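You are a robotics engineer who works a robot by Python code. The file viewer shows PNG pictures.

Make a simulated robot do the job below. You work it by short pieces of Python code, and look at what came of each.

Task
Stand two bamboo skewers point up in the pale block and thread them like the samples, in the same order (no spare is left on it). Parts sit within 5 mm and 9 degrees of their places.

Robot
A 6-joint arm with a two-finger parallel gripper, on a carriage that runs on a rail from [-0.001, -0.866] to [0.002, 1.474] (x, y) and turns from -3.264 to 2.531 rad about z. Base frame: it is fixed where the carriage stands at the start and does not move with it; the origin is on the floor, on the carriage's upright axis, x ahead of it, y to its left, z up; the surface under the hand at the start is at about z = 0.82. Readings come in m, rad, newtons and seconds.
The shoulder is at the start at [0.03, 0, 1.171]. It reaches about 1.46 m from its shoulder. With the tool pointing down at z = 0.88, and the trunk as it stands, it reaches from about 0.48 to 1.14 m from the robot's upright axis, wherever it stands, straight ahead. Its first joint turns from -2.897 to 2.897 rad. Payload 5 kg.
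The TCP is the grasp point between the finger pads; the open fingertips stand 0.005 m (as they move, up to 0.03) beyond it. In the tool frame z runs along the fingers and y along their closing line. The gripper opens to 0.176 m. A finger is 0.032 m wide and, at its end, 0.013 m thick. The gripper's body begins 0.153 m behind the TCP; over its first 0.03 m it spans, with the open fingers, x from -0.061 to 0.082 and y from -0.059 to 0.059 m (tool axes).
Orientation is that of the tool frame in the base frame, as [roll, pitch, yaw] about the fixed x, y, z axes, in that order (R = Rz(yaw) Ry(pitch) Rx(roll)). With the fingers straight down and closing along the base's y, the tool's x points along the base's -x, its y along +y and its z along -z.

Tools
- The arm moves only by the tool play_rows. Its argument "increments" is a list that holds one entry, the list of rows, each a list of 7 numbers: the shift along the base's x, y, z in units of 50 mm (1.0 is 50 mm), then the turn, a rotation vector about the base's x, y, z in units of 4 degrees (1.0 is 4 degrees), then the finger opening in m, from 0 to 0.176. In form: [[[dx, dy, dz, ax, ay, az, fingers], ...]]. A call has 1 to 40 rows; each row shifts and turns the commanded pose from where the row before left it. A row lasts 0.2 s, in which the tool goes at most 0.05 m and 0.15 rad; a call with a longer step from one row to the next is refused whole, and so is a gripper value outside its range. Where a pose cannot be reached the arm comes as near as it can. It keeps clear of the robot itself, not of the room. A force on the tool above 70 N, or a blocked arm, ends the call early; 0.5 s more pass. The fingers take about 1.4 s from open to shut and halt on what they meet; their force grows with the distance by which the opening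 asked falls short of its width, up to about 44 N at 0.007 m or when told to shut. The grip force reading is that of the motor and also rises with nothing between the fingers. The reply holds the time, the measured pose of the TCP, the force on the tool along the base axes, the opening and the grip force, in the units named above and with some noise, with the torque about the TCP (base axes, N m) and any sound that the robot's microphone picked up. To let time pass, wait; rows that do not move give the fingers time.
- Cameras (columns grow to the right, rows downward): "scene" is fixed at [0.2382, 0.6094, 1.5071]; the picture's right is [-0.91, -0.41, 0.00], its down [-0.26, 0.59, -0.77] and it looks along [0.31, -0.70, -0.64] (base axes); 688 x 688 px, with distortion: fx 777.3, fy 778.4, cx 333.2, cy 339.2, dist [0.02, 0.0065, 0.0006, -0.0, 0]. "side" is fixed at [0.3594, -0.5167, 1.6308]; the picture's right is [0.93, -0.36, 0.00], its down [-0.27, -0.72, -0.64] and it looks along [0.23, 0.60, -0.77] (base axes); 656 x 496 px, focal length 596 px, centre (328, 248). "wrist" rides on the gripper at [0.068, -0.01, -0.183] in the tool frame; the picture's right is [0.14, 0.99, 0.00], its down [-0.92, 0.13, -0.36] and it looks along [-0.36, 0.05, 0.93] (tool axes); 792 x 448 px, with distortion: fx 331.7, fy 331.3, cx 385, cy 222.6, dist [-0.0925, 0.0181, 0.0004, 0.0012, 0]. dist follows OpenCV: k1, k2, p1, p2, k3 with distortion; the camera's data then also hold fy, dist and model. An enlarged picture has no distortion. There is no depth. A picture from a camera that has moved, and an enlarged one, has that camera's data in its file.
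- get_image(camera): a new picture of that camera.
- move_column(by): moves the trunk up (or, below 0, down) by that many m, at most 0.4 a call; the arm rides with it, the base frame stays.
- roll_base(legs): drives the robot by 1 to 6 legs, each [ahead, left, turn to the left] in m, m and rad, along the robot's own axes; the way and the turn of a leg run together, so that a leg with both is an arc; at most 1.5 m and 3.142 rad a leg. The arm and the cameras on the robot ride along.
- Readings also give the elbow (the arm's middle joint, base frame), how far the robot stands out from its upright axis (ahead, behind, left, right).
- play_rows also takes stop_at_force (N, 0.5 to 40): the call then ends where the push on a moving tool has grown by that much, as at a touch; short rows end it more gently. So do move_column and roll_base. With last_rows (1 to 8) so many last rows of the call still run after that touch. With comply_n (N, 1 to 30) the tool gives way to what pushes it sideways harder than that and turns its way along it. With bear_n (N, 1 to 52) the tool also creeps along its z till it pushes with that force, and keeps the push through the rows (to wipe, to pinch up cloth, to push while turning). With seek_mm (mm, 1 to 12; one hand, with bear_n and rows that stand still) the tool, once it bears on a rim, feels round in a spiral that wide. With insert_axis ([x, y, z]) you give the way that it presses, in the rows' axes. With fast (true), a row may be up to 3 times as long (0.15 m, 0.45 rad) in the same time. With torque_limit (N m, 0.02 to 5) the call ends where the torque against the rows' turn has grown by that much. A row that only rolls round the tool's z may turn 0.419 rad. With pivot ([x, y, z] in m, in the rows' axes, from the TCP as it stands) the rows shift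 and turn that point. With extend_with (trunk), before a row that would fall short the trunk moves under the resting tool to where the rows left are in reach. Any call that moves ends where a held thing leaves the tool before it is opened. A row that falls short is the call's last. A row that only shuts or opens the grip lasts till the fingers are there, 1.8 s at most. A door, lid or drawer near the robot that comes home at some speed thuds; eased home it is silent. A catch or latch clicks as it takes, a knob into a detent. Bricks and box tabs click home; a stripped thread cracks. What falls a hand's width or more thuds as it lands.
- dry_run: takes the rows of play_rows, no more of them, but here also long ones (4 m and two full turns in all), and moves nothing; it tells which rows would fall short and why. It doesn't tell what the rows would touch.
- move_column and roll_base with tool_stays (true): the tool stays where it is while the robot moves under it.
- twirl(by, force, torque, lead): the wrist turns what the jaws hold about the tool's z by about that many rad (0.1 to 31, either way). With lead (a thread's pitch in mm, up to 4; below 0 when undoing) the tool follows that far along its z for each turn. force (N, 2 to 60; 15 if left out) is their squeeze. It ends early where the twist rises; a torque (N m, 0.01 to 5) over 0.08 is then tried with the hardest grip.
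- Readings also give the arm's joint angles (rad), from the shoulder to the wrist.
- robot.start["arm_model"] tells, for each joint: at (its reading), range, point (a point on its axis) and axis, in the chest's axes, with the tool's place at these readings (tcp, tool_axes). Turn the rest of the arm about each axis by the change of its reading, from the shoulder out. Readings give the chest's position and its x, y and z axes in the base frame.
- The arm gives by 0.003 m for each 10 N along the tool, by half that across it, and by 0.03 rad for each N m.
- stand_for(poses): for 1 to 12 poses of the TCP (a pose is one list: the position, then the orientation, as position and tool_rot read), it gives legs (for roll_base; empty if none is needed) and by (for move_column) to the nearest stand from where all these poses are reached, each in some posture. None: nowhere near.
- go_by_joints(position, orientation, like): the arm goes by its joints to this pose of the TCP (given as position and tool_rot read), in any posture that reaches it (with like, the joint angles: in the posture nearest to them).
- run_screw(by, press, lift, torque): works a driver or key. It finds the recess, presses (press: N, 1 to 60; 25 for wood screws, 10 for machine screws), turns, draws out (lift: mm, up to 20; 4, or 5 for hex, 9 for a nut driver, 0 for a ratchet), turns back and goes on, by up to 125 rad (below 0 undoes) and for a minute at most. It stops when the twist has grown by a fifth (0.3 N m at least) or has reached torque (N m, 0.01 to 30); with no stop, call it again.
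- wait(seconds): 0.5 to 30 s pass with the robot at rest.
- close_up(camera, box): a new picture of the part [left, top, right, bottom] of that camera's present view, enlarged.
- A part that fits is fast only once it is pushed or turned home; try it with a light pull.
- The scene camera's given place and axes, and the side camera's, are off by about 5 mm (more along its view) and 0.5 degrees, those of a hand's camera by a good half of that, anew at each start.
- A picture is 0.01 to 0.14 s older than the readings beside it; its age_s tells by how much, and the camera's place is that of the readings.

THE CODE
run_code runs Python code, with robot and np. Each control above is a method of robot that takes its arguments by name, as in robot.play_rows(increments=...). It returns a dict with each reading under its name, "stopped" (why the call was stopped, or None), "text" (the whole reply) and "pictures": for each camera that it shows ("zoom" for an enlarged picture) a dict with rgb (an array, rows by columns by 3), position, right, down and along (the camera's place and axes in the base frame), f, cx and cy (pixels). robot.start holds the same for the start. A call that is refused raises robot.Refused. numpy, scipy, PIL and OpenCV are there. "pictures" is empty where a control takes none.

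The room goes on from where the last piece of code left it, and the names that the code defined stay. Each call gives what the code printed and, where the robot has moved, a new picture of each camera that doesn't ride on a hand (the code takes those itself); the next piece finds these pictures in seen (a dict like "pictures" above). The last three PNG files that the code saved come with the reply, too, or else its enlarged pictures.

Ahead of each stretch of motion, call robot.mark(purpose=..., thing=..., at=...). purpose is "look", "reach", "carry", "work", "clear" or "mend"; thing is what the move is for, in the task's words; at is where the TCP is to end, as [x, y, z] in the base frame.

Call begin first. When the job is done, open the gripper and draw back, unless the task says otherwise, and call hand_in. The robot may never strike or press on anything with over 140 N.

Request:
begin()

```text
The code runs in /workdir/runs/start0.
clock: 0.0
position: [0.7282, -0.2517, 1.1342]
tool_rot: [-3.141, -0.001, -3.141]
contact_force: [-0.6, -0.4, 1.0]
ft_torque: [0.02, 0.03, -0.03]
gripper_width: 0.176
grip_force: 0.0
joint angles: [0.346, 0.49, 0.0, 1.747, 0.0, 0.904, -0.346]
elbow: [0.3531, -0.1177, 1.722]
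trunk travel left (down, up): [-0.138, 0.212]
robot x, y, heading: [-0.0022, -0.0002, -0.002]
stands out: [0.796, 0.247, 1.704, 1.096]
chest position: [0.0002, 0.0002, 1.1715]
chest axes: [[1.0, 0.0, 0.0], [0.0, 1.0, 0.0], [0.0, 0.0, 1.0]]
at 0 s; pictures: scene, side
```

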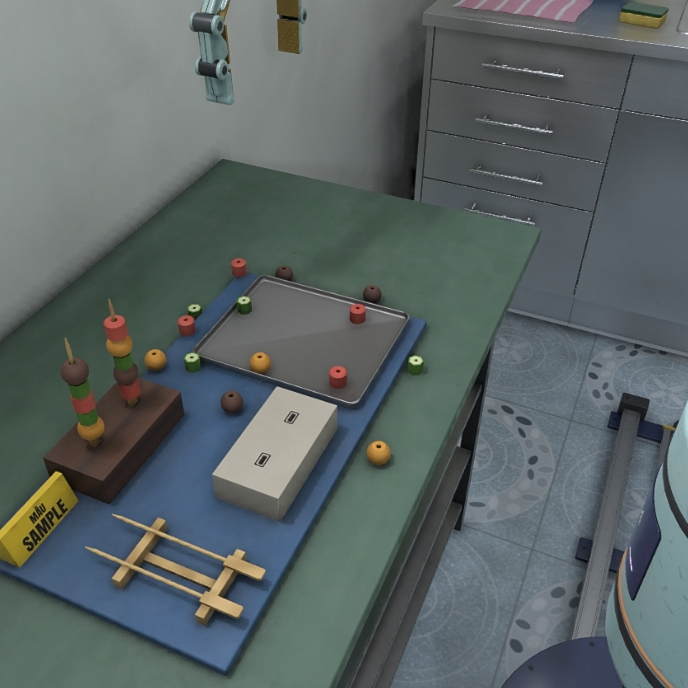

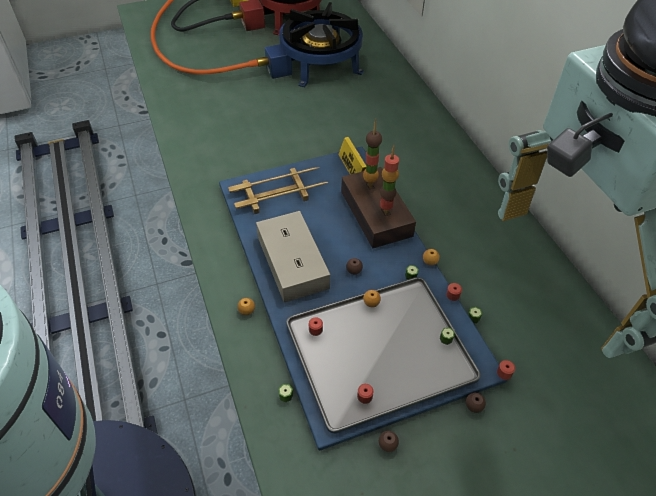

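```python
print(robot.start.keys())
print(robot.start['text'])
print(robot.start['arm_model'])
for k,v in robot.start['pictures'].items():
    print(k,{a:b for a,b in v.items() if a!='rgb'})
from PIL import Image
a=robot.close_up(camera='scene',box=[30,280,220,470])
b=robot.close_up(camera='scene',box=[70,470,290,690-30])
c=robot.get_image(camera='wrist')
print(a['text']);print(c['text'])
Image.fromarray(a['pictures']['zoom']['rgb']).save('a.png')
Image.fromarray(b['pictures']['zoom']['rgb']).save('b.png')
Image.fromarray(c['pictures']['wrist']['rgb']).save('c.png')
print({k:v for k,v in a['pictures']['zoom'].items() if k!='rgb'})
print({k:v for k,v in c['pictures']['wrist'].items() if k!='rgb'})
```

```text
dict_keys(['stopped', 'text', 'clock', 'position', 'tool_rot', 'contact_force', 'ft_torque', 'gripper_width', 'grip_force', 'joint angles', 'elbow', 'trunk travel left (down, up)', 'robot x, y, heading', 'stands out', 'chest position', 'chest axes', 'pictures', 'arm_model'])
clock: 0.0
position: [0.7282, -0.2517, 1.1342]
tool_rot: [-3.141, -0.001, -3.141]
contact_force: [-0.6, -0.4, 1.0]
ft_torque: [0.02, 0.03, -0.03]
gripper_width: 0.176
grip_force: 0.0
joint angles: [0.346, 0.49, 0.0, 1.747, 0.0, 0.904, -0.346]
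elbow: [0.3531, -0.1177, 1.722]
trunk travel left (down, up): [-0.138, 0.212]
robot x, y, heading: [-0.0022, -0.0002, -0.002]
stands out: [0.796, 0.247, 1.704, 1.096]
chest position: [0.0002, 0.0002, 1.1715]
chest axes: [[1.0, 0.0, 0.0], [0.0, 1.0, 0.0], [0.0, 0.0, 1.0]]
{'at': [0.34592, 0.48974, 0.0, 1.74725, 0.0, 0.9046, -0.34592], 'range': [[-2.86234, 2.86234], [-1.46608, 2.05949], [0.0, 0.0], [0.03491, 2.56563], [-2.86234, 2.86234], [-2.00713, 2.00713], [-3.00197, 3.00197]], 'point': [[0.03, 0.0, -0.178], [0.03, 0.0, 0.0], [0.1162, -0.0311, 0.172], [0.3548, -0.1171, 0.5521], [0.4923, -0.1666, 0.4944], [0.7289, -0.2519, 0.2968], [0.7289, -0.2519, 0.2268]], 'axis': [[0.0, 0.0, -1.0], [0.3391, 0.9408, 0.0], [0.0, 0.0, 0.0], [0.3391, 0.9408, 0.0], [0.7396, -0.2666, -0.618], [0.339, 0.9408, 0.0], [0.0, 0.0, -1.0]], 'slides': [False, False, False, False, False, False, False], 'tcp': [0.7289, -0.2519, -0.0362], 'tool_axes': [[-1.0, 0.0, 0.0], [0.0, 1.0, 0.0], [0.0, 0.0, -1.0]]}
scene {'position': array([0.2382, 0.6094, 1.5071]), 'right': array([-0.9117, -0.4109,  0.    ]), 'down': array([-0.2646,  0.587 , -0.7651]), 'along': array([ 0.3144, -0.6975, -0.6439]), 'f': 777.3, 'cx': 333.2, 'cy': 339.2, 'fy': 778.4, 'dist': array([ 0.02  ,  0.0065,  0.0006, -0.    ,  0.    ]), 'model': 'radial', 'age_s': 0.111}
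wrist {'position': array([ 0.6605, -0.2619,  1.3164]), 'right': array([-0.1384,  0.9904, -0.0013]), 'down': array([0.9231, 0.1295, 0.3623]), 'along': array([ 0.3591,  0.0489, -0.932 ]), 'f': 331.7, 'cx': 385.0, 'cy': 222.6, 'fy': 331.3, 'dist': array([-0.0925,  0.0181,  0.0004,  0.0012,  0.    ]), 'model': 'radial', 'age_s': 0.109}
side {'position': array([ 0.3594, -0.5167,  1.6308]), 'right': array([ 0.9341, -0.3569,  0.    ]), 'down': array([-0.2743, -0.7179, -0.6399]), 'along': array([ 0.2284,  0.5978, -0.7685]), 'f': 595.6, 'cx': 328.0, 'cy': 248.0, 'age_s': 0.114}
3.63 times; it has an f, cx and cy of its own
taken
{'position': array([0.2382, 0.6094, 1.5071]), 'right': array([-0.9117, -0.4109,  0.    ]), 'down': array([-0.2646,  0.587 , -0.7651]), 'along': array([ 0.3144, -0.6975, -0.6439]), 'f': 2822.6, 'cx': 1097.8, 'cy': 214.4, 'age_s': 0.111}
{'position': array([ 0.6605, -0.2619,  1.3164]), 'right': array([-0.1384,  0.9904, -0.0013]), 'down': array([0.9231, 0.1295, 0.3623]), 'along': array([ 0.3591,  0.0489, -0.932 ]), 'f': 331.7, 'cx': 385.0, 'cy': 222.6, 'fy': 331.3, 'dist': array([-0.0925,  0.0181,  0.0004,  0.0012,  0.    ]), 'model': 'radial', 'age_s': 0.109}
at 0 s; pictures: a.png, b.png, c.png
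```

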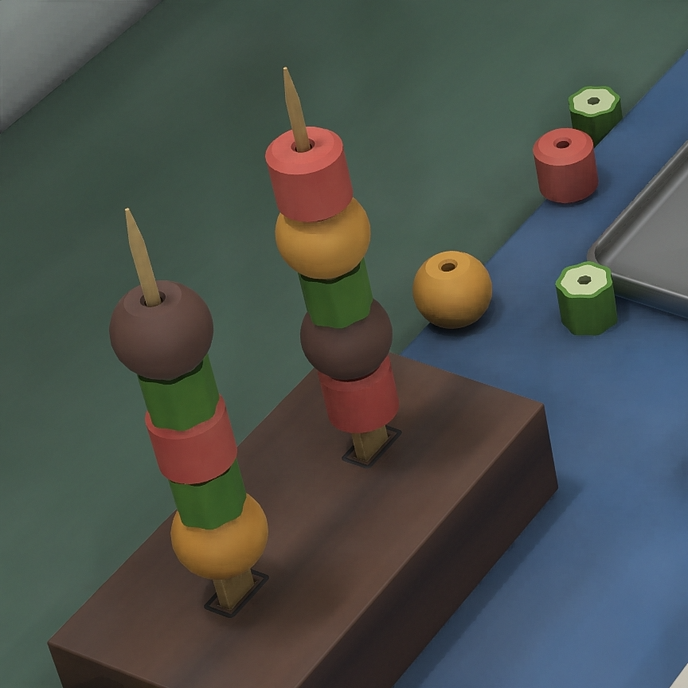

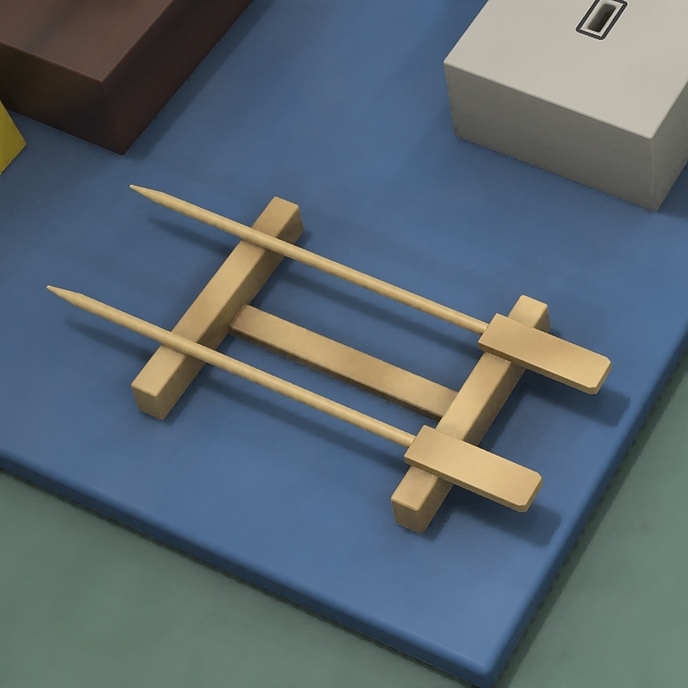

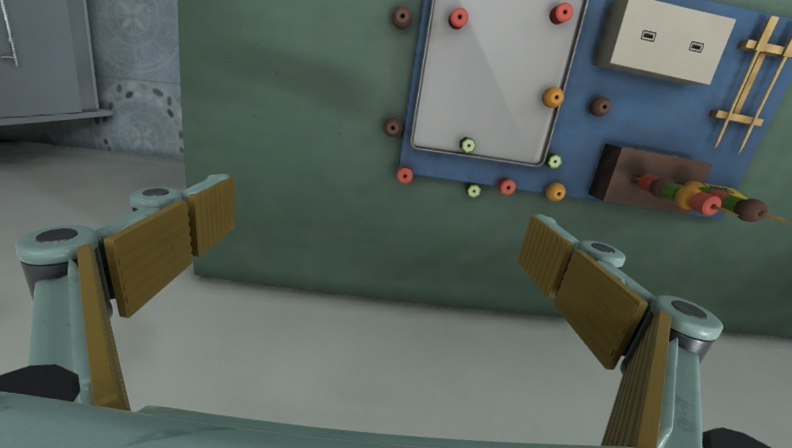

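```python
import cv2, pickle
from scipy.spatial.transform import Rotation as Rot
from scipy.optimize import least_squares
np.set_printoptions(precision=4,suppress=True)
Z={}
def zoom(cam,box,name,save=True):
    r=robot.close_up(camera=cam,box=list(box))
    p=r['pictures']['zoom']; Z[name]=p
    if save: Image.fromarray(p['rgb']).save(name+'.png')
    print(name,p['rgb'].shape,p['f'],p['cx'],p['cy'])
    return p
Z['a']=a['pictures']['zoom'];Z['b']=b['pictures']['zoom'];Z['w0']=c['pictures']['wrist']
zoom('side',[330,110,440,250],'s_samp')
zoom('side',[220,150,340,240],'s_rack')
zoom('scene',[205,380,345,520],'c_blk')
```

```text
s_samp (496, 656, 3) 2110.1 126.1 488.9
s_rack (496, 656, 3) 3255.9 590.4 537.7
c_blk (688, 688, 3) 3821.9 629.7 -199.3
at 0 s; pictures: s_samp.png, s_rack.png, c_blk.png
```

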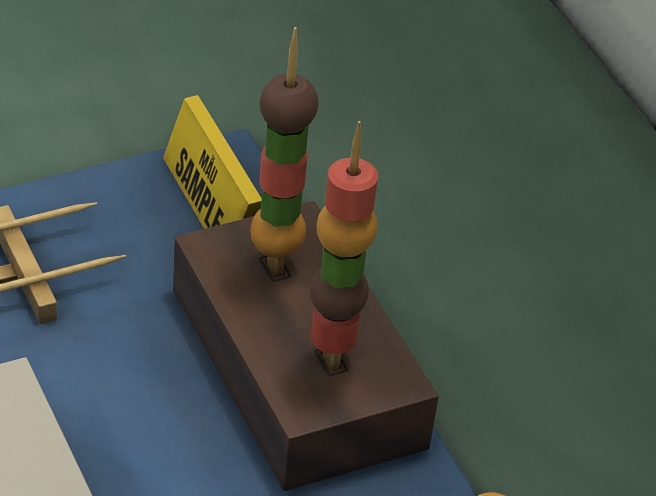

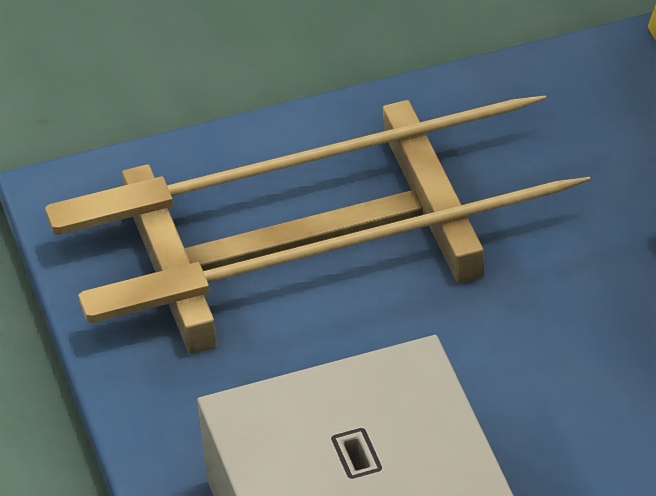

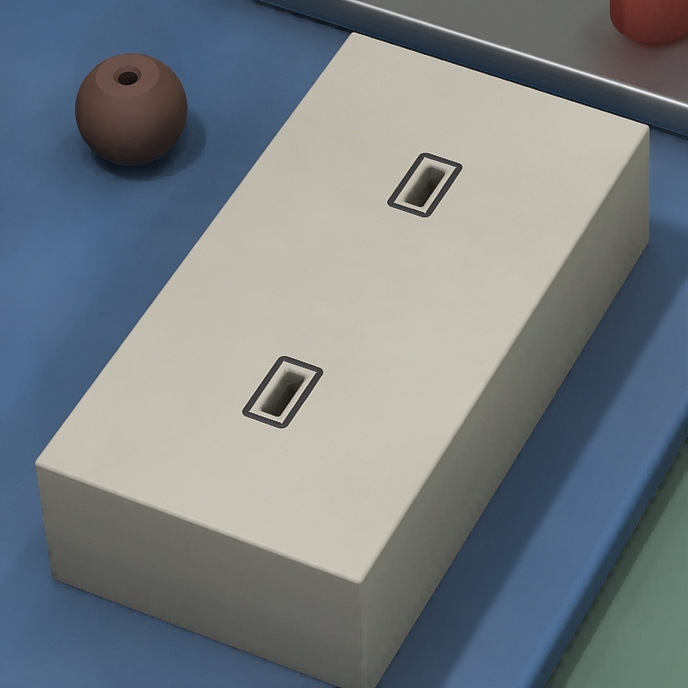

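```python
def ray(p,u,v):
    if 'dist' in p:
        K=np.array([[p['f'],0,p['cx']],[0,p['fy'],p['cy']],[0,0,1]])
        x,y=cv2.undistortPointsIter(np.array([[[u,v]]],float),K,np.array(p['dist']),None,None,(3,100,1e-9))[0,0]
    else: x,y=(u-p['cx'])/p['f'],(v-p['cy'])/p['f']
    d=x*p['right']+y*p['down']+p['along']
    return np.array(p['position']),d/np.linalg.norm(d)
def proj(p,X):
    X=np.atleast_2d(X)-p['position']
    c=np.stack([X@p['right'],X@p['down'],X@p['along']],1)
    if 'dist' in p:
        K=np.array([[p['f'],0,p['cx']],[0,p['fy'],p['cy']],[0,0,1]])
        return cv2.projectPoints(c,np.zeros(3),np.zeros(3),K,np.array(p['dist']))[0].reshape(-1,2).squeeze()
    return np.stack([c[:,0]/c[:,2]*p['f']+p['cx'],c[:,1]/c[:,2]*p['f']+p['cy']],1).squeeze()
def tri(rays):
    A=np.zeros((3,3));b=np.zeros(3)
    for o,d in rays:
        M=np.eye(3)-np.outer(d,d);A+=M;b+=M@o
    X=np.linalg.solve(A,b)
    return X,[float(np.linalg.norm(np.cross(X-o,d))) for o,d in rays]
def onz(p,u,v,z):
    o,d=ray(p,u,v);return o+d*(z-o[2])/d[2]
P0=robot.start['pictures']
parts={'R1':((338,370),(316,322)),'R2':((358,308),(365,389)),'R3':((186,320),(455,288)),'R4':((238,262),(508,366)),
'G1':((192,357),(412,269)),'G2':((244,300),(448,333)),'G3':((194,309),(476,312)),'G4':((416,360),(285,390)),
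'O1':((260,356),(372,294)),'O2':((155,353),(432,253)),'O3':((379,446),(246,303)),
'B1':((231,396),(355,263)),'B2':((372,289),(388,438)),'B3':((284,269),(476,399))}
P3={}
for k,(s,t) in parts.items():
    X,e=tri([ray(P0['scene'],*s),ray(P0['side'],*t)]);P3[k]=X
    print(k,X,np.round(e,4),proj(Z['w0'],X))
def zat(cam,X,name,half=None,pic=None):
    pic=pic or P0[cam]
    u,v=proj(pic,X);H,W=pic['rgb'].shape[:2]
    hw,hh=W/12,H/12
    if half: hw=half;hh=half*H/W
    u=np.clip(u,hw,W-hw);v=np.clip(v,hh,H-hh)
    r=robot.close_up(camera=cam,box=[float(u-hw),float(v-hh),float(u+hw),float(v+hh)])
    Z[name]=r['pictures']['zoom'];return Z[name]
def crop(p,X,s=100,sc=1):
    u,v=proj(p,X);u=int(round(u));v=int(round(v))
    im=Image.fromarray(p['rgb']).crop((u-s,v-s,u+s,v+s))
    if sc!=1: im=im.resize((int(2*s*sc),int(2*s*sc)),Image.BICUBIC)
    return im
def sheet(ims,n,name):
    w,h=ims[0].size;S=Image.new('RGB',(w*n,h*((len(ims)+n-1)//n)))
    for i,m in enumerate(ims):S.paste(m,(w*(i%n),h*(i//n)))
    S.save(name)
for cam in ['scene','side']:
    ims=[]
    for k,X in P3.items():
        p=zat(cam,X,cam+k);ims.append(crop(p,X-[0,0,.01],110))
    sheet(ims,5,cam+'_parts.png')
```

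```text
R1 [ 0.523  -0.0442  0.8556] [0.0032 0.0032] [572.419   11.6907]
R2 [ 0.5501 -0.1729  0.8531] [0.0034 0.0034] [468.681   15.7667]
R3 [ 0.7563 -0.0589  0.8478] [0.0019 0.0019] [513.1039 185.2604]
R4 [ 0.7621 -0.211   0.8456] [0.0022 0.0022] [410.6151 174.0405]
G1 [0.7088 0.0016 0.847 ] [0.002 0.002] [560.8691 159.7242]
G2 [ 0.7059 -0.1301  0.8478] [0.0026 0.0026] [474.1381 143.6499]
G3 [ 0.7737 -0.1028  0.83  ] [0.0018 0.0018] [478.5522 189.1005]
G4 [ 0.4464 -0.1247  0.8347] [0.0044 0.0044] [519.5712 -63.1114]
O1 [ 0.6239 -0.0269  0.8561] [0.0028 0.0028] [563.1379  95.8693]
O2 [0.7537 0.0179 0.8507] [0.0018 0.0018] [562.9668 191.4663]
O3 [0.4342 0.0387 0.8405] [0.0037 0.0037] [646.7425 -48.0614]
B1 [0.6249 0.0455 0.8497] [0.0027 0.0027] [608.5902 106.0287]
B2 [ 0.5562 -0.2435  0.8355] [0.0046 0.0046] [411.0301  14.8465]
B3 [ 0.6971 -0.2361  0.8351] [0.0033 0.0033] [400.0464 125.2477]
at 0 s; pictures: scene_parts.png, side_parts.png
```

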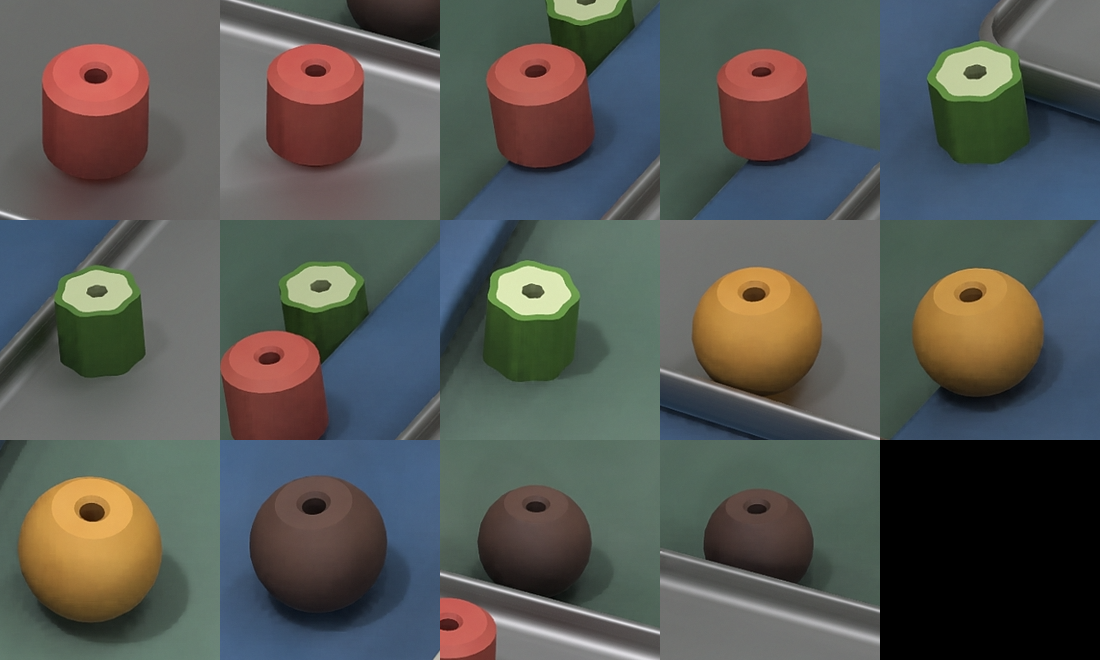

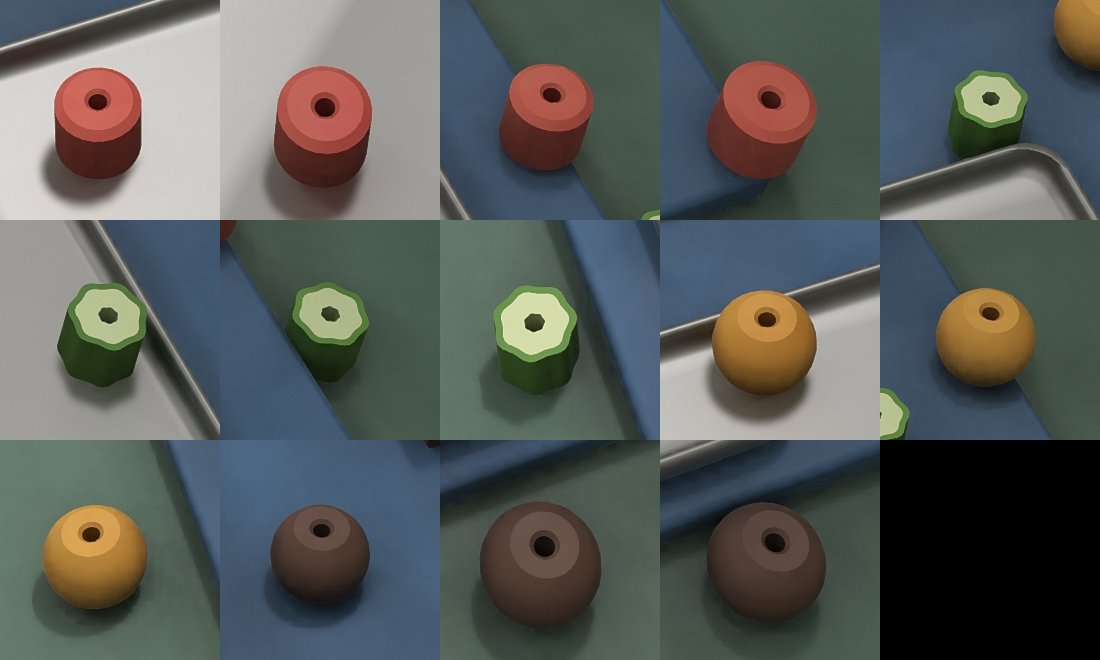

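```python
OBS=[] # (point name, picture name, u, v)
def addsheet(prefix,keys,centers,picks,s,n,sc=1):
    for i,(k,X,pk) in enumerate(zip(keys,centers,picks)):
        if pk is None: continue
        p=Z[prefix+k];u,v=proj(p,X);u=int(round(u));v=int(round(v))
        w=int(2*s*sc)
        OBS.append((k,prefix+k,u-s+(pk[0]-w*(i%n)+.5)/sc-.5,v-s+(pk[1]-w*(i//n)+.5)/sc-.5))
keys=list(P3);cs=[P3[k]-[0,0,.01] for k in keys]
addsheet('scene',keys,cs,[(95.5,73),(315.5,68),(535.5,68.5),(761,69.5),(975,72),(97,291),(320.5,286),(533,291),(754,291.5),(970.5,292),(92,508),(314,502.5),(536,504),(757,506)],110,5)
addsheet('side',keys,cs,[(98,99.5),(325,104.5),(552.5,93),(772,97.5),(991,98.5),(108.5,315.5),(331,314),(535,322.5),(767,317.5),(991,311),(91,532),(322,528),(544.5,544),(775.5,540)],110,5)
zoom('wrist',[590,0,792,160],'w_rack')
zoom('wrist',[380,80,620,215],'w_parts')
zoom('side',[230,205,365,307],'s_blk')
```

```text
w_rack (447, 792, 3) 792.0 -307.6 602.4
w_parts (447, 792, 3) 1028.0 17.3 470.5
s_blk (496, 656, 3) 2894.1 476.2 209.1
at 0 s; pictures: w_rack.png, w_parts.png, s_blk.png
```

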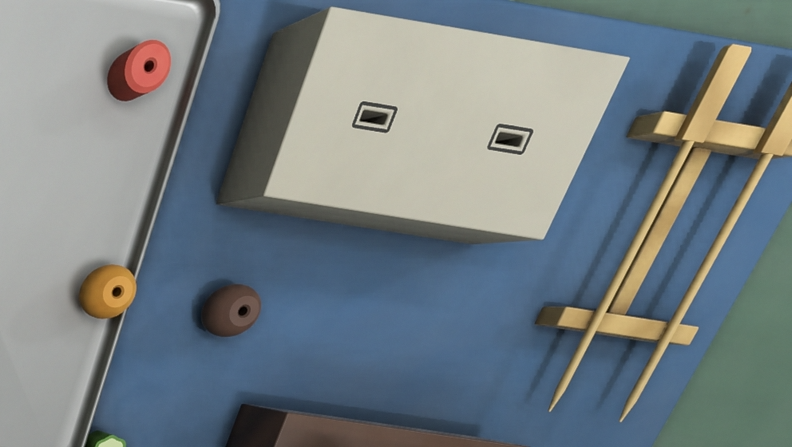

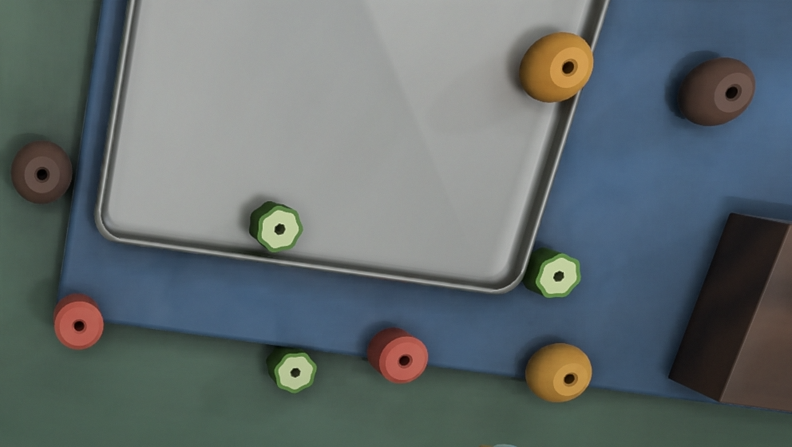

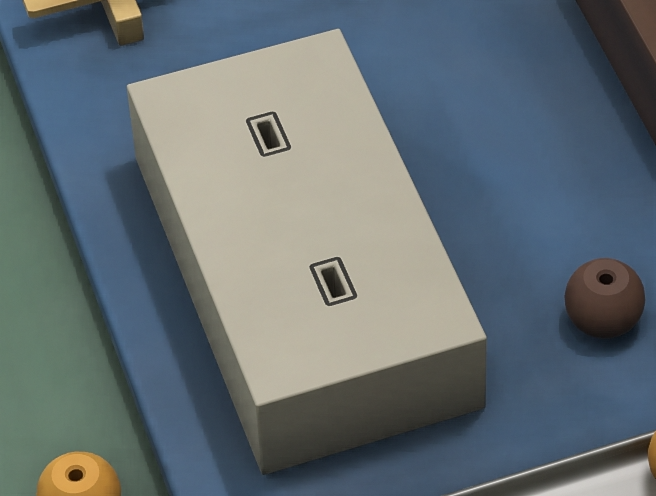

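```python
def add(pic,**kw):
    for k,v in kw.items(): OBS.append((k,pic,float(v[0]),float(v[1])))
add('c_blk',K1=(649,125),K2=(352,32),K3=(36,463),K4=(361,583),S1=(425,185),S2=(283,392))
add('s_blk',K1=(257,405),K2=(487,337),K3=(339,28),K4=(127,85),S1=(333,281),S2=(268.5,133.5))
add('w_rack',K1=(331,8),K2=(265,196),K3=(543,239.5),K4=(630,57.5),S1=(375,117),S2=(510.5,139),T1=(550,411.5),T2=(621.5,421),R1=(151,65),O1=(117.5,291),B1=(244,310.5))
add('w_parts',O1=(569,67),B1=(733,92),G2=(279.5,229),G1=(559,276),R4=(79,325.5),G3=(295.5,373),R3=(405,360.5),O2=(570.5,378.5),B3=(42,174))
add('b',T1=(130,186),T2=(47,287.5))
add('s_rack',T1=(591,179),T2=(546.5,97))
add('a',TA=(127,208.5),TB=(285.5,67),D1=(543,404),D3=(49,643))
add('s_samp',TA=(295.5,27),TB=(359.5,121),D1=(288,437),D3=(316.5,202))
def camof(p):
    for c_ in ['scene','side']:
        if np.allclose(p['position'],P0[c_]['position'],atol=1e-3): return c_
    return 'wrist'
CAL={c_:np.zeros(6) for c_ in ['scene','side','wrist']}
def Rof(p):
    M=np.stack([p['right'],p['down'],p['along']],1);U,_,V=np.linalg.svd(M);return U@V
def fix(p,cal=None):
    d=(cal or CAL)[camof(p)];R=Rof(p);R2=R@Rot.from_rotvec(d[3:]).as_matrix()
    q=dict(p);q['position']=p['position']+R@d[:3];q['right'],q['down'],q['along']=R2.T
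    return q
PT={}
def BA(extra=None,verbose=True):
    names=sorted({o[0] for o in OBS if len({tuple(np.round(Z[q[1]]['position'],3)) for q in OBS if q[0]==o[0]})>1})
    obs=[o for o in OBS if o[0] in names]
    X0=[tri([ray(fix(Z[o[1]]),o[2],o[3]) for o in obs if o[0]==n])[0] for n in names]
    cams=['scene','side','wrist']
    ci=np.array([cams.index(camof(Z[o[1]])) for o in obs]);pi=np.array([names.index(o[0]) for o in obs])
    Rs=np.array([Rof(Z[o[1]]) for o in obs]);Ps=np.array([Z[o[1]]['position'] for o in obs])
    ds=np.array([Rof(Z[o[1]]).T@ray(Z[o[1]],o[2],o[3])[1] for o in obs])
    sig=np.array([[.004,.004,.008,.007,.007,.007]]*2+[[.0025,.0025,.004,.004,.004,.004]])
    def ores(x):
        C=x[:18].reshape(3,6);X=x[18:].reshape(-1,3)
        loc=np.einsum('nji,nj->ni',Rs,X[pi]-Ps)-C[ci,:3]
        loc=Rot.from_rotvec(C[ci,3:]).inv().apply(loc)
        return np.cross(loc,ds)
    def res(x):
        r=[(ores(x)/0.0003).ravel(),(x[:18]/sig.ravel())]
        if extra: r.append(np.ravel(extra(dict(zip(names,x[18:].reshape(-1,3))),dict(zip(cams,x[:18].reshape(3,6))))))
        return np.concatenate(r)
    s=least_squares(res,np.concatenate([np.ravel([CAL[c_] for c_ in cams]),np.ravel(X0)]),x_scale=.001,loss='soft_l1',f_scale=2)
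    for i,c_ in enumerate(cams): CAL[c_]=s.x[6*i:6*i+6];print(c_,CAL[c_])
    e=np.linalg.norm(ores(s.x),axis=1)*1000
    for i,n in enumerate(names):
        PT[n]=s.x[18+3*i:21+3*i]
        if verbose: print(n,PT[n],np.round(e[pi==i],2))
    return s
def extra(P,C):
    r=[]
    zs=np.array([P[k][2] for k in ['K1','K2','K3','K4','S1','S2']]);r+=list((zs-zs.mean())/.0003)
    for a_,b_ in [('G3','G4'),('B2','B3'),('R1','R2'),('R3','R4'),('TA','TB'),('D1','D3'),('D1','K1')]: r.append((P[a_][2]-P[b_][2])/.0004)
    return r
s=BA(extra)
for a_,b_ in [('K1','K2'),('K2','K3'),('K3','K4'),('K4','K1'),('S1','S2')]: print(a_,b_,PT[b_]-PT[a_],np.linalg.norm(PT[b_]-PT[a_]))
```

```text
scene [ 0.002  -0.0025 -0.0065  0.0047  0.0012  0.0014]
side [ 0.0058  0.0034 -0.0003  0.0039  0.0014 -0.0063]
wrist [ 0.0023 -0.0006  0.0003  0.0009  0.      0.006 ]
B1 [0.6276 0.0399 0.8561] [0.11 0.16 0.16 0.13]
B2 [ 0.5593 -0.2505  0.8438] [0.09 0.07]
B3 [ 0.7001 -0.2428  0.8439] [0.05 0.1  0.07]
D1 [0.6757 0.074  0.8726] [0.34 0.22]
D3 [0.7557 0.2216 0.8721] [0.56 0.43]
G1 [ 0.7125 -0.005   0.8508] [0.04 0.08 0.05]
G2 [ 0.7084 -0.136   0.8546] [0.04 0.06 0.09]
G3 [ 0.7754 -0.109   0.8387] [0.13 0.15 0.28]
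G4 [ 0.4498 -0.1317  0.8386] [0.07 0.06]
K1 [0.4964 0.0186 0.8726] [0.16 0.17 0.33]
K2 [0.5756 0.0187 0.8725] [0.1  0.21 0.22]
K3 [0.5755 0.1677 0.8725] [0.11 0.21 0.29]
K4 [0.4963 0.1678 0.8725] [0.07 0.05 0.13]
O1 [ 0.6275 -0.0336  0.8598] [0.13 0.08 0.22 0.07]
O2 [0.7572 0.0129 0.856 ] [0.14 0.08 0.17]
O3 [0.437  0.0333 0.8441] [0.09 0.09]
R1 [ 0.5257 -0.0506  0.8587] [0.09 0.18 0.23]
R2 [ 0.5535 -0.1805  0.8586] [0.07 0.04]
R3 [ 0.7592 -0.0651  0.8546] [0.03 0.05 0.03]
R4 [ 0.7631 -0.2169  0.8545] [0.09 0.08 0.16]
S1 [0.5358 0.0583 0.8727] [0.13 0.08 0.04]
S2 [0.5359 0.1282 0.8728] [0.14 0.11 0.07]
T1 [0.6561 0.2408 0.8489] [0.23 0.12 0.28]
T2 [0.6558 0.2849 0.8491] [0.29 0.21 0.22]
TA [0.7158 0.1827 1.0251] [0.08 0.09]
TB [0.7157 0.1126 1.0251] [0.09 0.08]
K1 K2 [ 0.0792  0.0001 -0.    ] 0.07920318509444307
K2 K3 [-0.0001  0.149  -0.    ] 0.14901966380506282
K3 K4 [-0.0793  0.0001 -0.    ] 0.0792776585505611
K4 K1 [ 0.0001 -0.1492  0.0001] 0.14922086427830783
S1 S2 [0.0001 0.0699 0.0001] 0.06992030722448439
at 0 s; pictures: none, as the robot has not moved
```

```python
def sv(name): Image.fromarray(Z[name]['rgb']).save(name+'.png')
zat('scene',np.array([0.505,0.263,0.849]),'c_pad');sv('c_pad')
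zat('side',np.array([0.505,0.263,0.849]),'s_pad');sv('s_pad')
ims=[]
for cam in ['scene','side']:
    for k in ['S1','S2']:
        ims.append(crop(zat(cam,PT[k],cam+k),PT[k],60,3))
    X=np.array([.7158,.1827,.88]);ims.append(crop(zat(cam,X,cam+'SA'),X,60,3))
sheet(ims,3,'slots.png')
```

```text
at 0 s; pictures: c_pad.png, s_pad.png, slots.png
```

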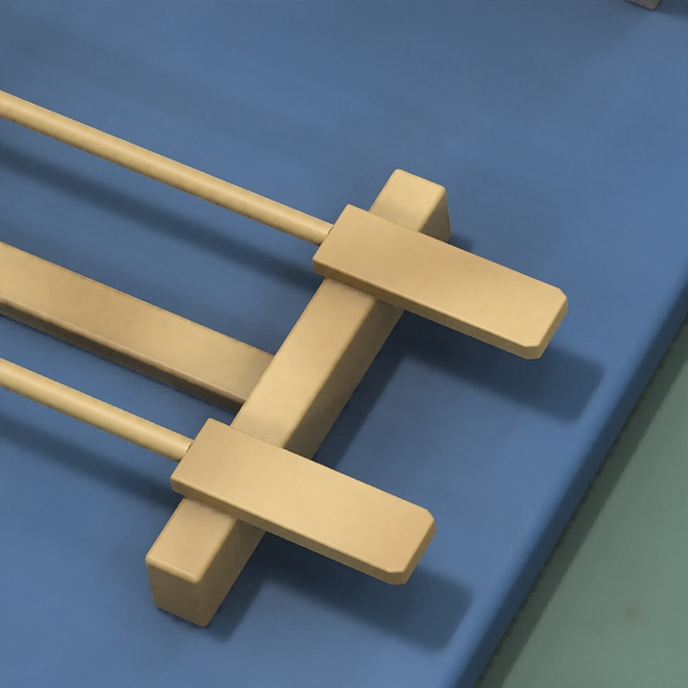

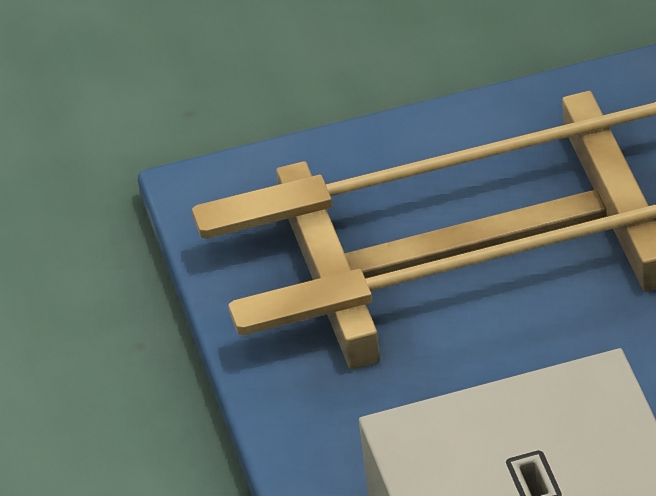

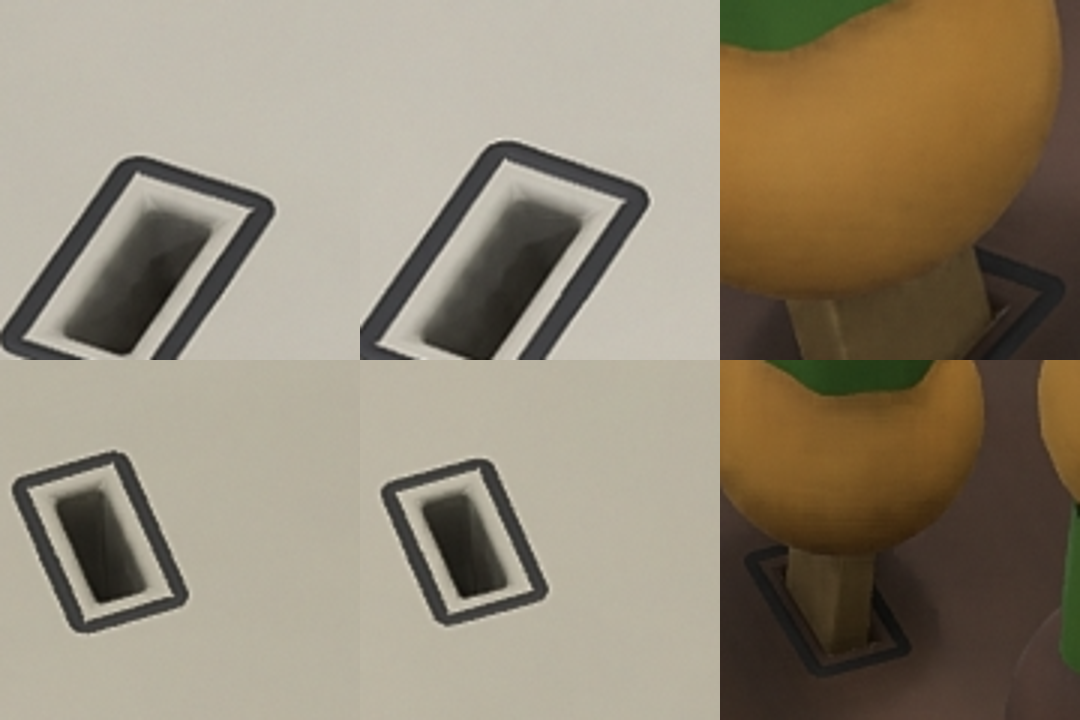

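```python
def T(*a): 
    X,e=tri([ray(fix(Z[n]),*uv) for n,uv in a]);return X,np.round(np.array(e)*1000,2)
print('sh1 -y',T(('c_pad',(348,204)),('s_pad',(371,293))))
print('sh1 +y',T(('c_pad',(313,259)),('s_pad',(363,268))))
print('sh2 -y',T(('c_pad',(209,418)),('s_pad',(331,199))))
print('sh2 +y',T(('c_pad',(170.5,477)),('s_pad',(323,174))))
print('e1 -y',T(('c_pad',(560,287)),('s_pad',(243,328))))
print('e1 +y',T(('c_pad',(527,347)),('s_pad',(233,300))))
print('rack',T(('c_pad',(397,168)),('s_pad',(378,333))),T(('c_pad',(446,187)),('s_pad',(347,340))),T(('c_pad',(145,558)),('s_pad',(307,162))))
cp=fix(Z['c_pad'])
for uv in [(348,204),(313,259),(560,287),(568,298),(538,346),(527,347),(209,418),(170.5,477),(427,509),(435,520),(403,573),(391,574)]: print(uv,onz(cp,*uv,.851))
for z in [.851,.849,.847,.846]: print(z,proj(cp,onz(cp,527,347,.851)*[1,1,0]+[0,0,z]))
for z in [.847,.835,.833,.831]: print(z,proj(cp,onz(cp,196,581,.847)*[1,1,0]+[0,0,z]))
print('shaft dia',np.linalg.norm(np.cross(np.array([.56,.241,.849])-cp['position'],ray(cp,100,134)[1])),np.linalg.norm(np.array([.56,.241,.849])-cp['position'])/cp['f']*24*np.cos(.41))
p=Z['sideS1'];u,v=np.round(proj(p,PT['S1']))
for uv in [(25,488),(115,465),(176,594),(85,620),(55,498),(103,487),(146,594),(95,603)]:
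    print(onz(fix(p),u-60+uv[0]/3,v-60+(uv[1]-360)/3,.8725))
zoom('side',[480,60,656,380],'s_grip')
zoom('scene',[170,0,330,130],'c_grip')
```

```text
sh1 -y (array([0.5178, 0.2354, 0.8512]), array([0.08, 0.08]))
sh1 +y (array([0.5182, 0.2467, 0.8508]), array([0.27, 0.27]))
sh2 -y (array([0.5178, 0.2793, 0.851 ]), array([0.2, 0.2]))
sh2 +y (array([0.5182, 0.2908, 0.851 ]), array([0.14, 0.14]))
e1 -y (array([0.4779, 0.235 , 0.851 ]), array([0.38, 0.38]))
e1 +y (array([0.4777, 0.2471, 0.8511]), array([0.05, 0.05]))
rack (array([0.5159, 0.2231, 0.8464]), array([0.05, 0.05])) (array([0.5063, 0.2232, 0.8467]), array([0.11, 0.11])) (array([0.5161, 0.3025, 0.8466]), array([0.05, 0.05]))
(348, 204) [0.5179 0.2353 0.851 ]
(313, 259) [0.5179 0.2469 0.851 ]
(560, 287) [0.4783 0.235  0.851 ]
(568, 298) [0.4761 0.2363 0.851 ]
(538, 346) [0.4763 0.2462 0.851 ]
(527, 347) [0.4778 0.2471 0.851 ]
(209, 418) [0.518  0.2793 0.851 ]
(170.5, 477) [0.5181 0.2908 0.851 ]
(427, 509) [0.4784 0.2791 0.851 ]
(435, 520) [0.4763 0.2803 0.851 ]
(403, 573) [0.4763 0.2903 0.851 ]
(391, 574) [0.478  0.2912 0.851 ]
0.851 [527. 347.]
0.849 [527.7573 354.0492]
0.847 [528.5121 361.0747]
0.846 [528.8885 364.5785]
0.847 [196. 581.]
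0.835 [204.1288 622.0607]
0.833 [205.4671 628.821 ]
0.831 [206.8008 635.5578]
shaft dia 0.0037296663246810073 0.0038991573189079806
[0.5315 0.0665 0.8725]
[0.54   0.0662 0.8725]
[0.5403 0.0502 0.8725]
[0.5317 0.0502 0.8725]
[0.5337 0.0645 0.8725]
[0.5381 0.0642 0.8725]
[0.5378 0.0511 0.8725]
[0.5331 0.0517 0.8725]
s_grip (496, 656, 3) 923.2 147.6 291.4
c_grip (688, 688, 3) 3349.9 701.7 1520.7
at 0 s; pictures: s_grip.png, c_grip.png
```

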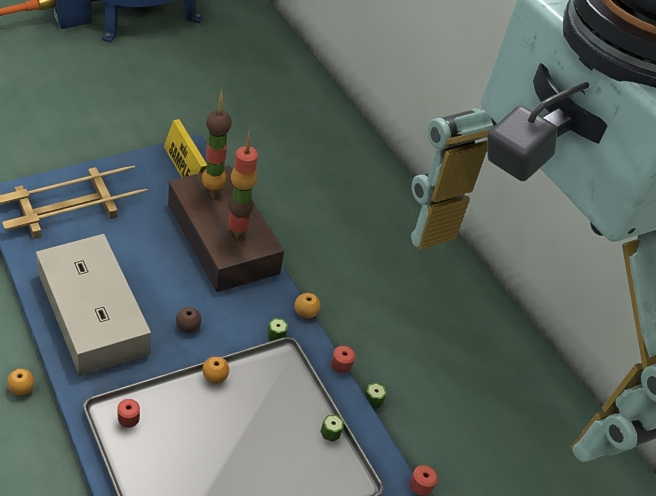

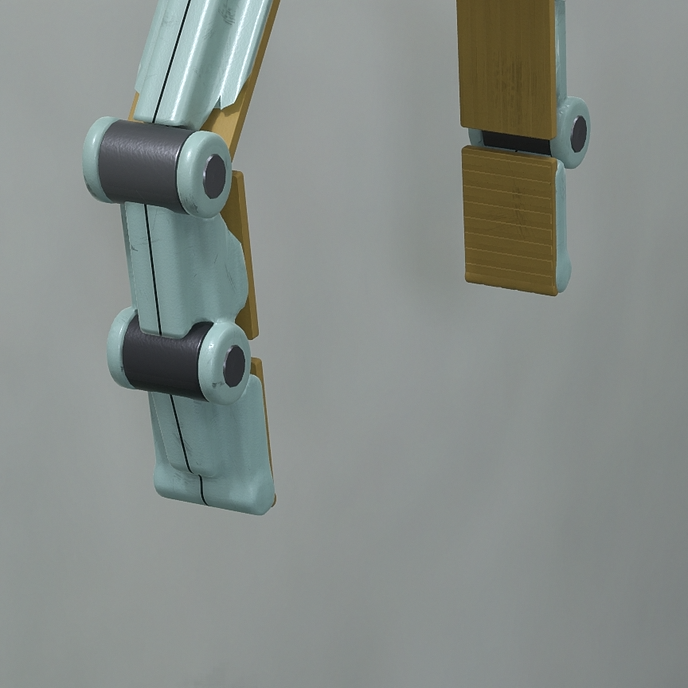

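```python
AM=robot.start['arm_model'];q0=np.array(AM['at']);CH=np.array([0,0,1.171])
def fk(q,by=0,ch=None):
    R=np.eye(3);t=np.zeros(3);pts=[]
    for i in range(7):
        p=np.array(AM['point'][i]);pts.append(R@p+t)
        r=Rot.from_rotvec(np.array(AM['axis'][i])*(q[i]-q0[i])).as_matrix()
        t=t+R@(p-r@p);R=R@r
    o=(CH if ch is None else ch)+[0,by,0]
    return R@AM['tcp']+t+o,R@np.array(AM['tool_axes']).T,np.array(pts)+o
def ik(P,R,qs,by=0):
    idx=[0,1,3,4,5,6]
    def f(x):
        q=np.zeros(7);q[idx]=x;p,r,_=fk(q,by)
        return np.r_[p-P,.3*Rot.from_matrix(r@R.T).as_rotvec()]
    s=least_squares(f,np.array(qs)[idx]);q=np.zeros(7);q[idx]=s.x
    return q,np.linalg.norm(s.fun)
RD=np.diag([-1.,1,-1])
def Ry(d):return Rot.from_euler('y',d,degrees=True).as_matrix()
def Rz(d):return Rot.from_euler('z',d,degrees=True).as_matrix()
def Rx(d):return Rot.from_euler('x',d,degrees=True).as_matrix()
A=20
Rg=Ry(A)@RD;Ri=Ry(A-90)@RD
print(Rg[:,2],Ri[:,2])
for by in [-.3,-.4,-.5]:
    q=q0.copy();print('by',by)
    for t in np.linspace(0,1,7):
        P=np.array([.555,.285,.87])*(1-t)+np.array([.515,.058,.925])*t
        q,e=ik(P,Ry(A-90*t)@RD,q,by);print(np.round(q,2),round(e,4),fk(q,by)[2][3])
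def rowsto(P1,R1,P2,R2,n,g):
    return [list((P2-P1)/n/.05)+list(np.degrees(Rot.from_matrix(R2@R1.T).as_rotvec())/4/n)+[g]]*n
for by in [-.3,-.35,-.4,-.45]:
    o=np.array([0,-by,0]);Ps=np.array(robot.start['position'])
    Pg=np.array([.555,.285,.87])+o;Pi=np.array([.515,.058,.97])+o
    rows=rowsto(Ps,RD,Pg,Rg,10,.02)+rowsto(Pg,Rg,Pi,Ri,12,.02)+rowsto(Pi,Ri,Pi-[0,0,.05],Ri,2,.02)+rowsto(Pi,Ri,Pi-.05*Ri[:,2],Ri,2,.02)
    print(by,robot.dry_run(increments=[rows])['text'])
print('bar',T(('b',(247,304)),('s_rack',(423,207))),T(('b',(231,325)),('s_rack',(413,191))))
print('bar2',T(('b',(276,197)),('s_rack',(484,250))),T(('b',(299,205)),('s_rack',(458,256))))
print('sign',tri([ray(fix(P0['scene']),61,473),ray(fix(Z['s_samp']),250,204)]))
for i in range(3):
    r=robot.get_image(camera='wrist');print(r.keys(),r['pictures']['wrist']['position'])
```

```text
[-0.342   0.     -0.9397] [ 0.9397  0.     -0.342 ]
by -0.3
[-0.74  0.92  0.    1.57  0.29  0.94  0.54] 0.0 [0.4313 0.0675 1.5287]
[-0.79  0.8   0.    1.81  0.11  0.6   0.69] 0.0 [0.3807 0.0506 1.593 ]
[-0.84  0.71  0.    2.03 -0.44  0.31  1.26] 0.0 [0.3354 0.0427 1.6328]
[-0.91  0.68  0.    2.23 -1.7   0.34  2.58] 0.0 [0.3018 0.0516 1.6469]
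[-0.99  0.72  0.    2.4  -2.12  0.68  3.11] 0.0 [0.2829 0.0856 1.6308]
[-1.07  0.83  0.    2.53 -2.19  1.08  3.36] 0.0 [0.2769 0.1463 1.5758]
[-1.12  1.01  0.    2.61 -2.12  1.46  3.57] 0.0 [0.2792 0.2181 1.4767]
by -0.4
[-0.82  1.    0.    1.35  0.29  1.05  0.64] 0.0 [0.4199 0.018  1.4829]
[-0.87  0.87  0.    1.62  0.1   0.71  0.79] 0.0 [0.3691 0.0008 1.5562]
[-0.93  0.78  0.    1.85 -0.34  0.44  1.23] 0.0 [ 0.3213 -0.009   1.6026]
[-1.    0.73  0.    2.04 -1.27  0.38  2.21] 0.0 [ 0.282  -0.0048  1.6231]
[-1.08  0.75  0.    2.21 -1.84  0.63  2.87] 0.0 [0.2535 0.0193 1.6162]
[-1.15  0.83  0.    2.34 -2.    0.97  3.17] 0.0 [0.2353 0.0648 1.5782]
[-1.21  0.96  0.    2.42 -2.    1.32  3.38] 0.0 [0.2265 0.1224 1.5064]
by -0.5
[-0.89  1.11  0.    1.08  0.29  1.19  0.75] 0.0 [ 0.4103 -0.0328  1.4183]
[-0.94  0.96  0.    1.38  0.09  0.85  0.88] 0.0 [ 0.3597 -0.05    1.5069]
[-1.    0.86  0.    1.63 -0.27  0.58  1.22] 0.0 [ 0.3105 -0.0617  1.5624]
[-1.07  0.8   0.    1.84 -0.96  0.47  1.94] 0.0 [ 0.2677 -0.062   1.5901]
[-1.15  0.8   0.    2.01 -1.57  0.63  2.6 ] 0.0 [ 0.2337 -0.0462  1.5912]
[-1.22  0.85  0.    2.14 -1.82  0.91  2.96] 0.0 [ 0.2089 -0.0133  1.5649]
[-1.27  0.95  0.    2.22 -1.88  1.23  3.18] 0.0 [0.1939 0.0309 1.5106]
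-0.3 would fall short: row 19, 20, 21, 22, 23, 24, 25, 26 (row 19: joint 6 at its end (1 is at the shoulder); short by 0.02 m and 0.122 rad; the last pose is in reach with the trunk moved by 0.15 m; with extend_with the robot looks for a place from which the rows are in reach)
-0.35 would fall short: row 19, 20, 21, 22, 23, 24, 25, 26 (row 19: joint 6 at its end (1 is at the shoulder); short by 0.006 m and 0.035 rad; another posture of the arm reaches the last pose; with extend_with the robot looks for a place from which the rows are in reach)
-0.4 would fall short: row 20, 21, 22, 23, 24, 25, 26 (row 20: joint 6 at its end (1 is at the shoulder); short by 0.011 m and 0.07 rad; another posture of the arm reaches the last pose; with extend_with the robot looks for a place from which the rows are in reach)
-0.45 would fall short: row 21, 22, 23, 24, 25, 26 (row 21: joint 6 at its end (1 is at the shoulder); short by 0.015 m and 0.087 rad; another posture of the arm reaches the last pose; with extend_with the robot looks for a place from which the rows are in reach)
bar (array([0.6001, 0.258 , 0.838 ]), array([0.47, 0.47])) (array([0.5997, 0.2669, 0.838 ]), array([0.1, 0.1]))
bar2 (array([0.6106, 0.2231, 0.8463]), array([0.14, 0.14])) (array([0.6013, 0.223 , 0.8469]), array([0.05, 0.05]))
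sign (array([0.7225, 0.2318, 0.8729]), [0.00036828602224467974, 0.00036828602224464564])
dict_keys(['stopped', 'text', 'taken', 'pictures']) [ 0.6605 -0.2619  1.3164]
dict_keys(['stopped', 'text', 'taken', 'pictures']) [ 0.6605 -0.2619  1.3164]
dict_keys(['stopped', 'text', 'taken', 'pictures']) [ 0.6605 -0.2619  1.3164]
at 0 s; pictures: scene, side
```

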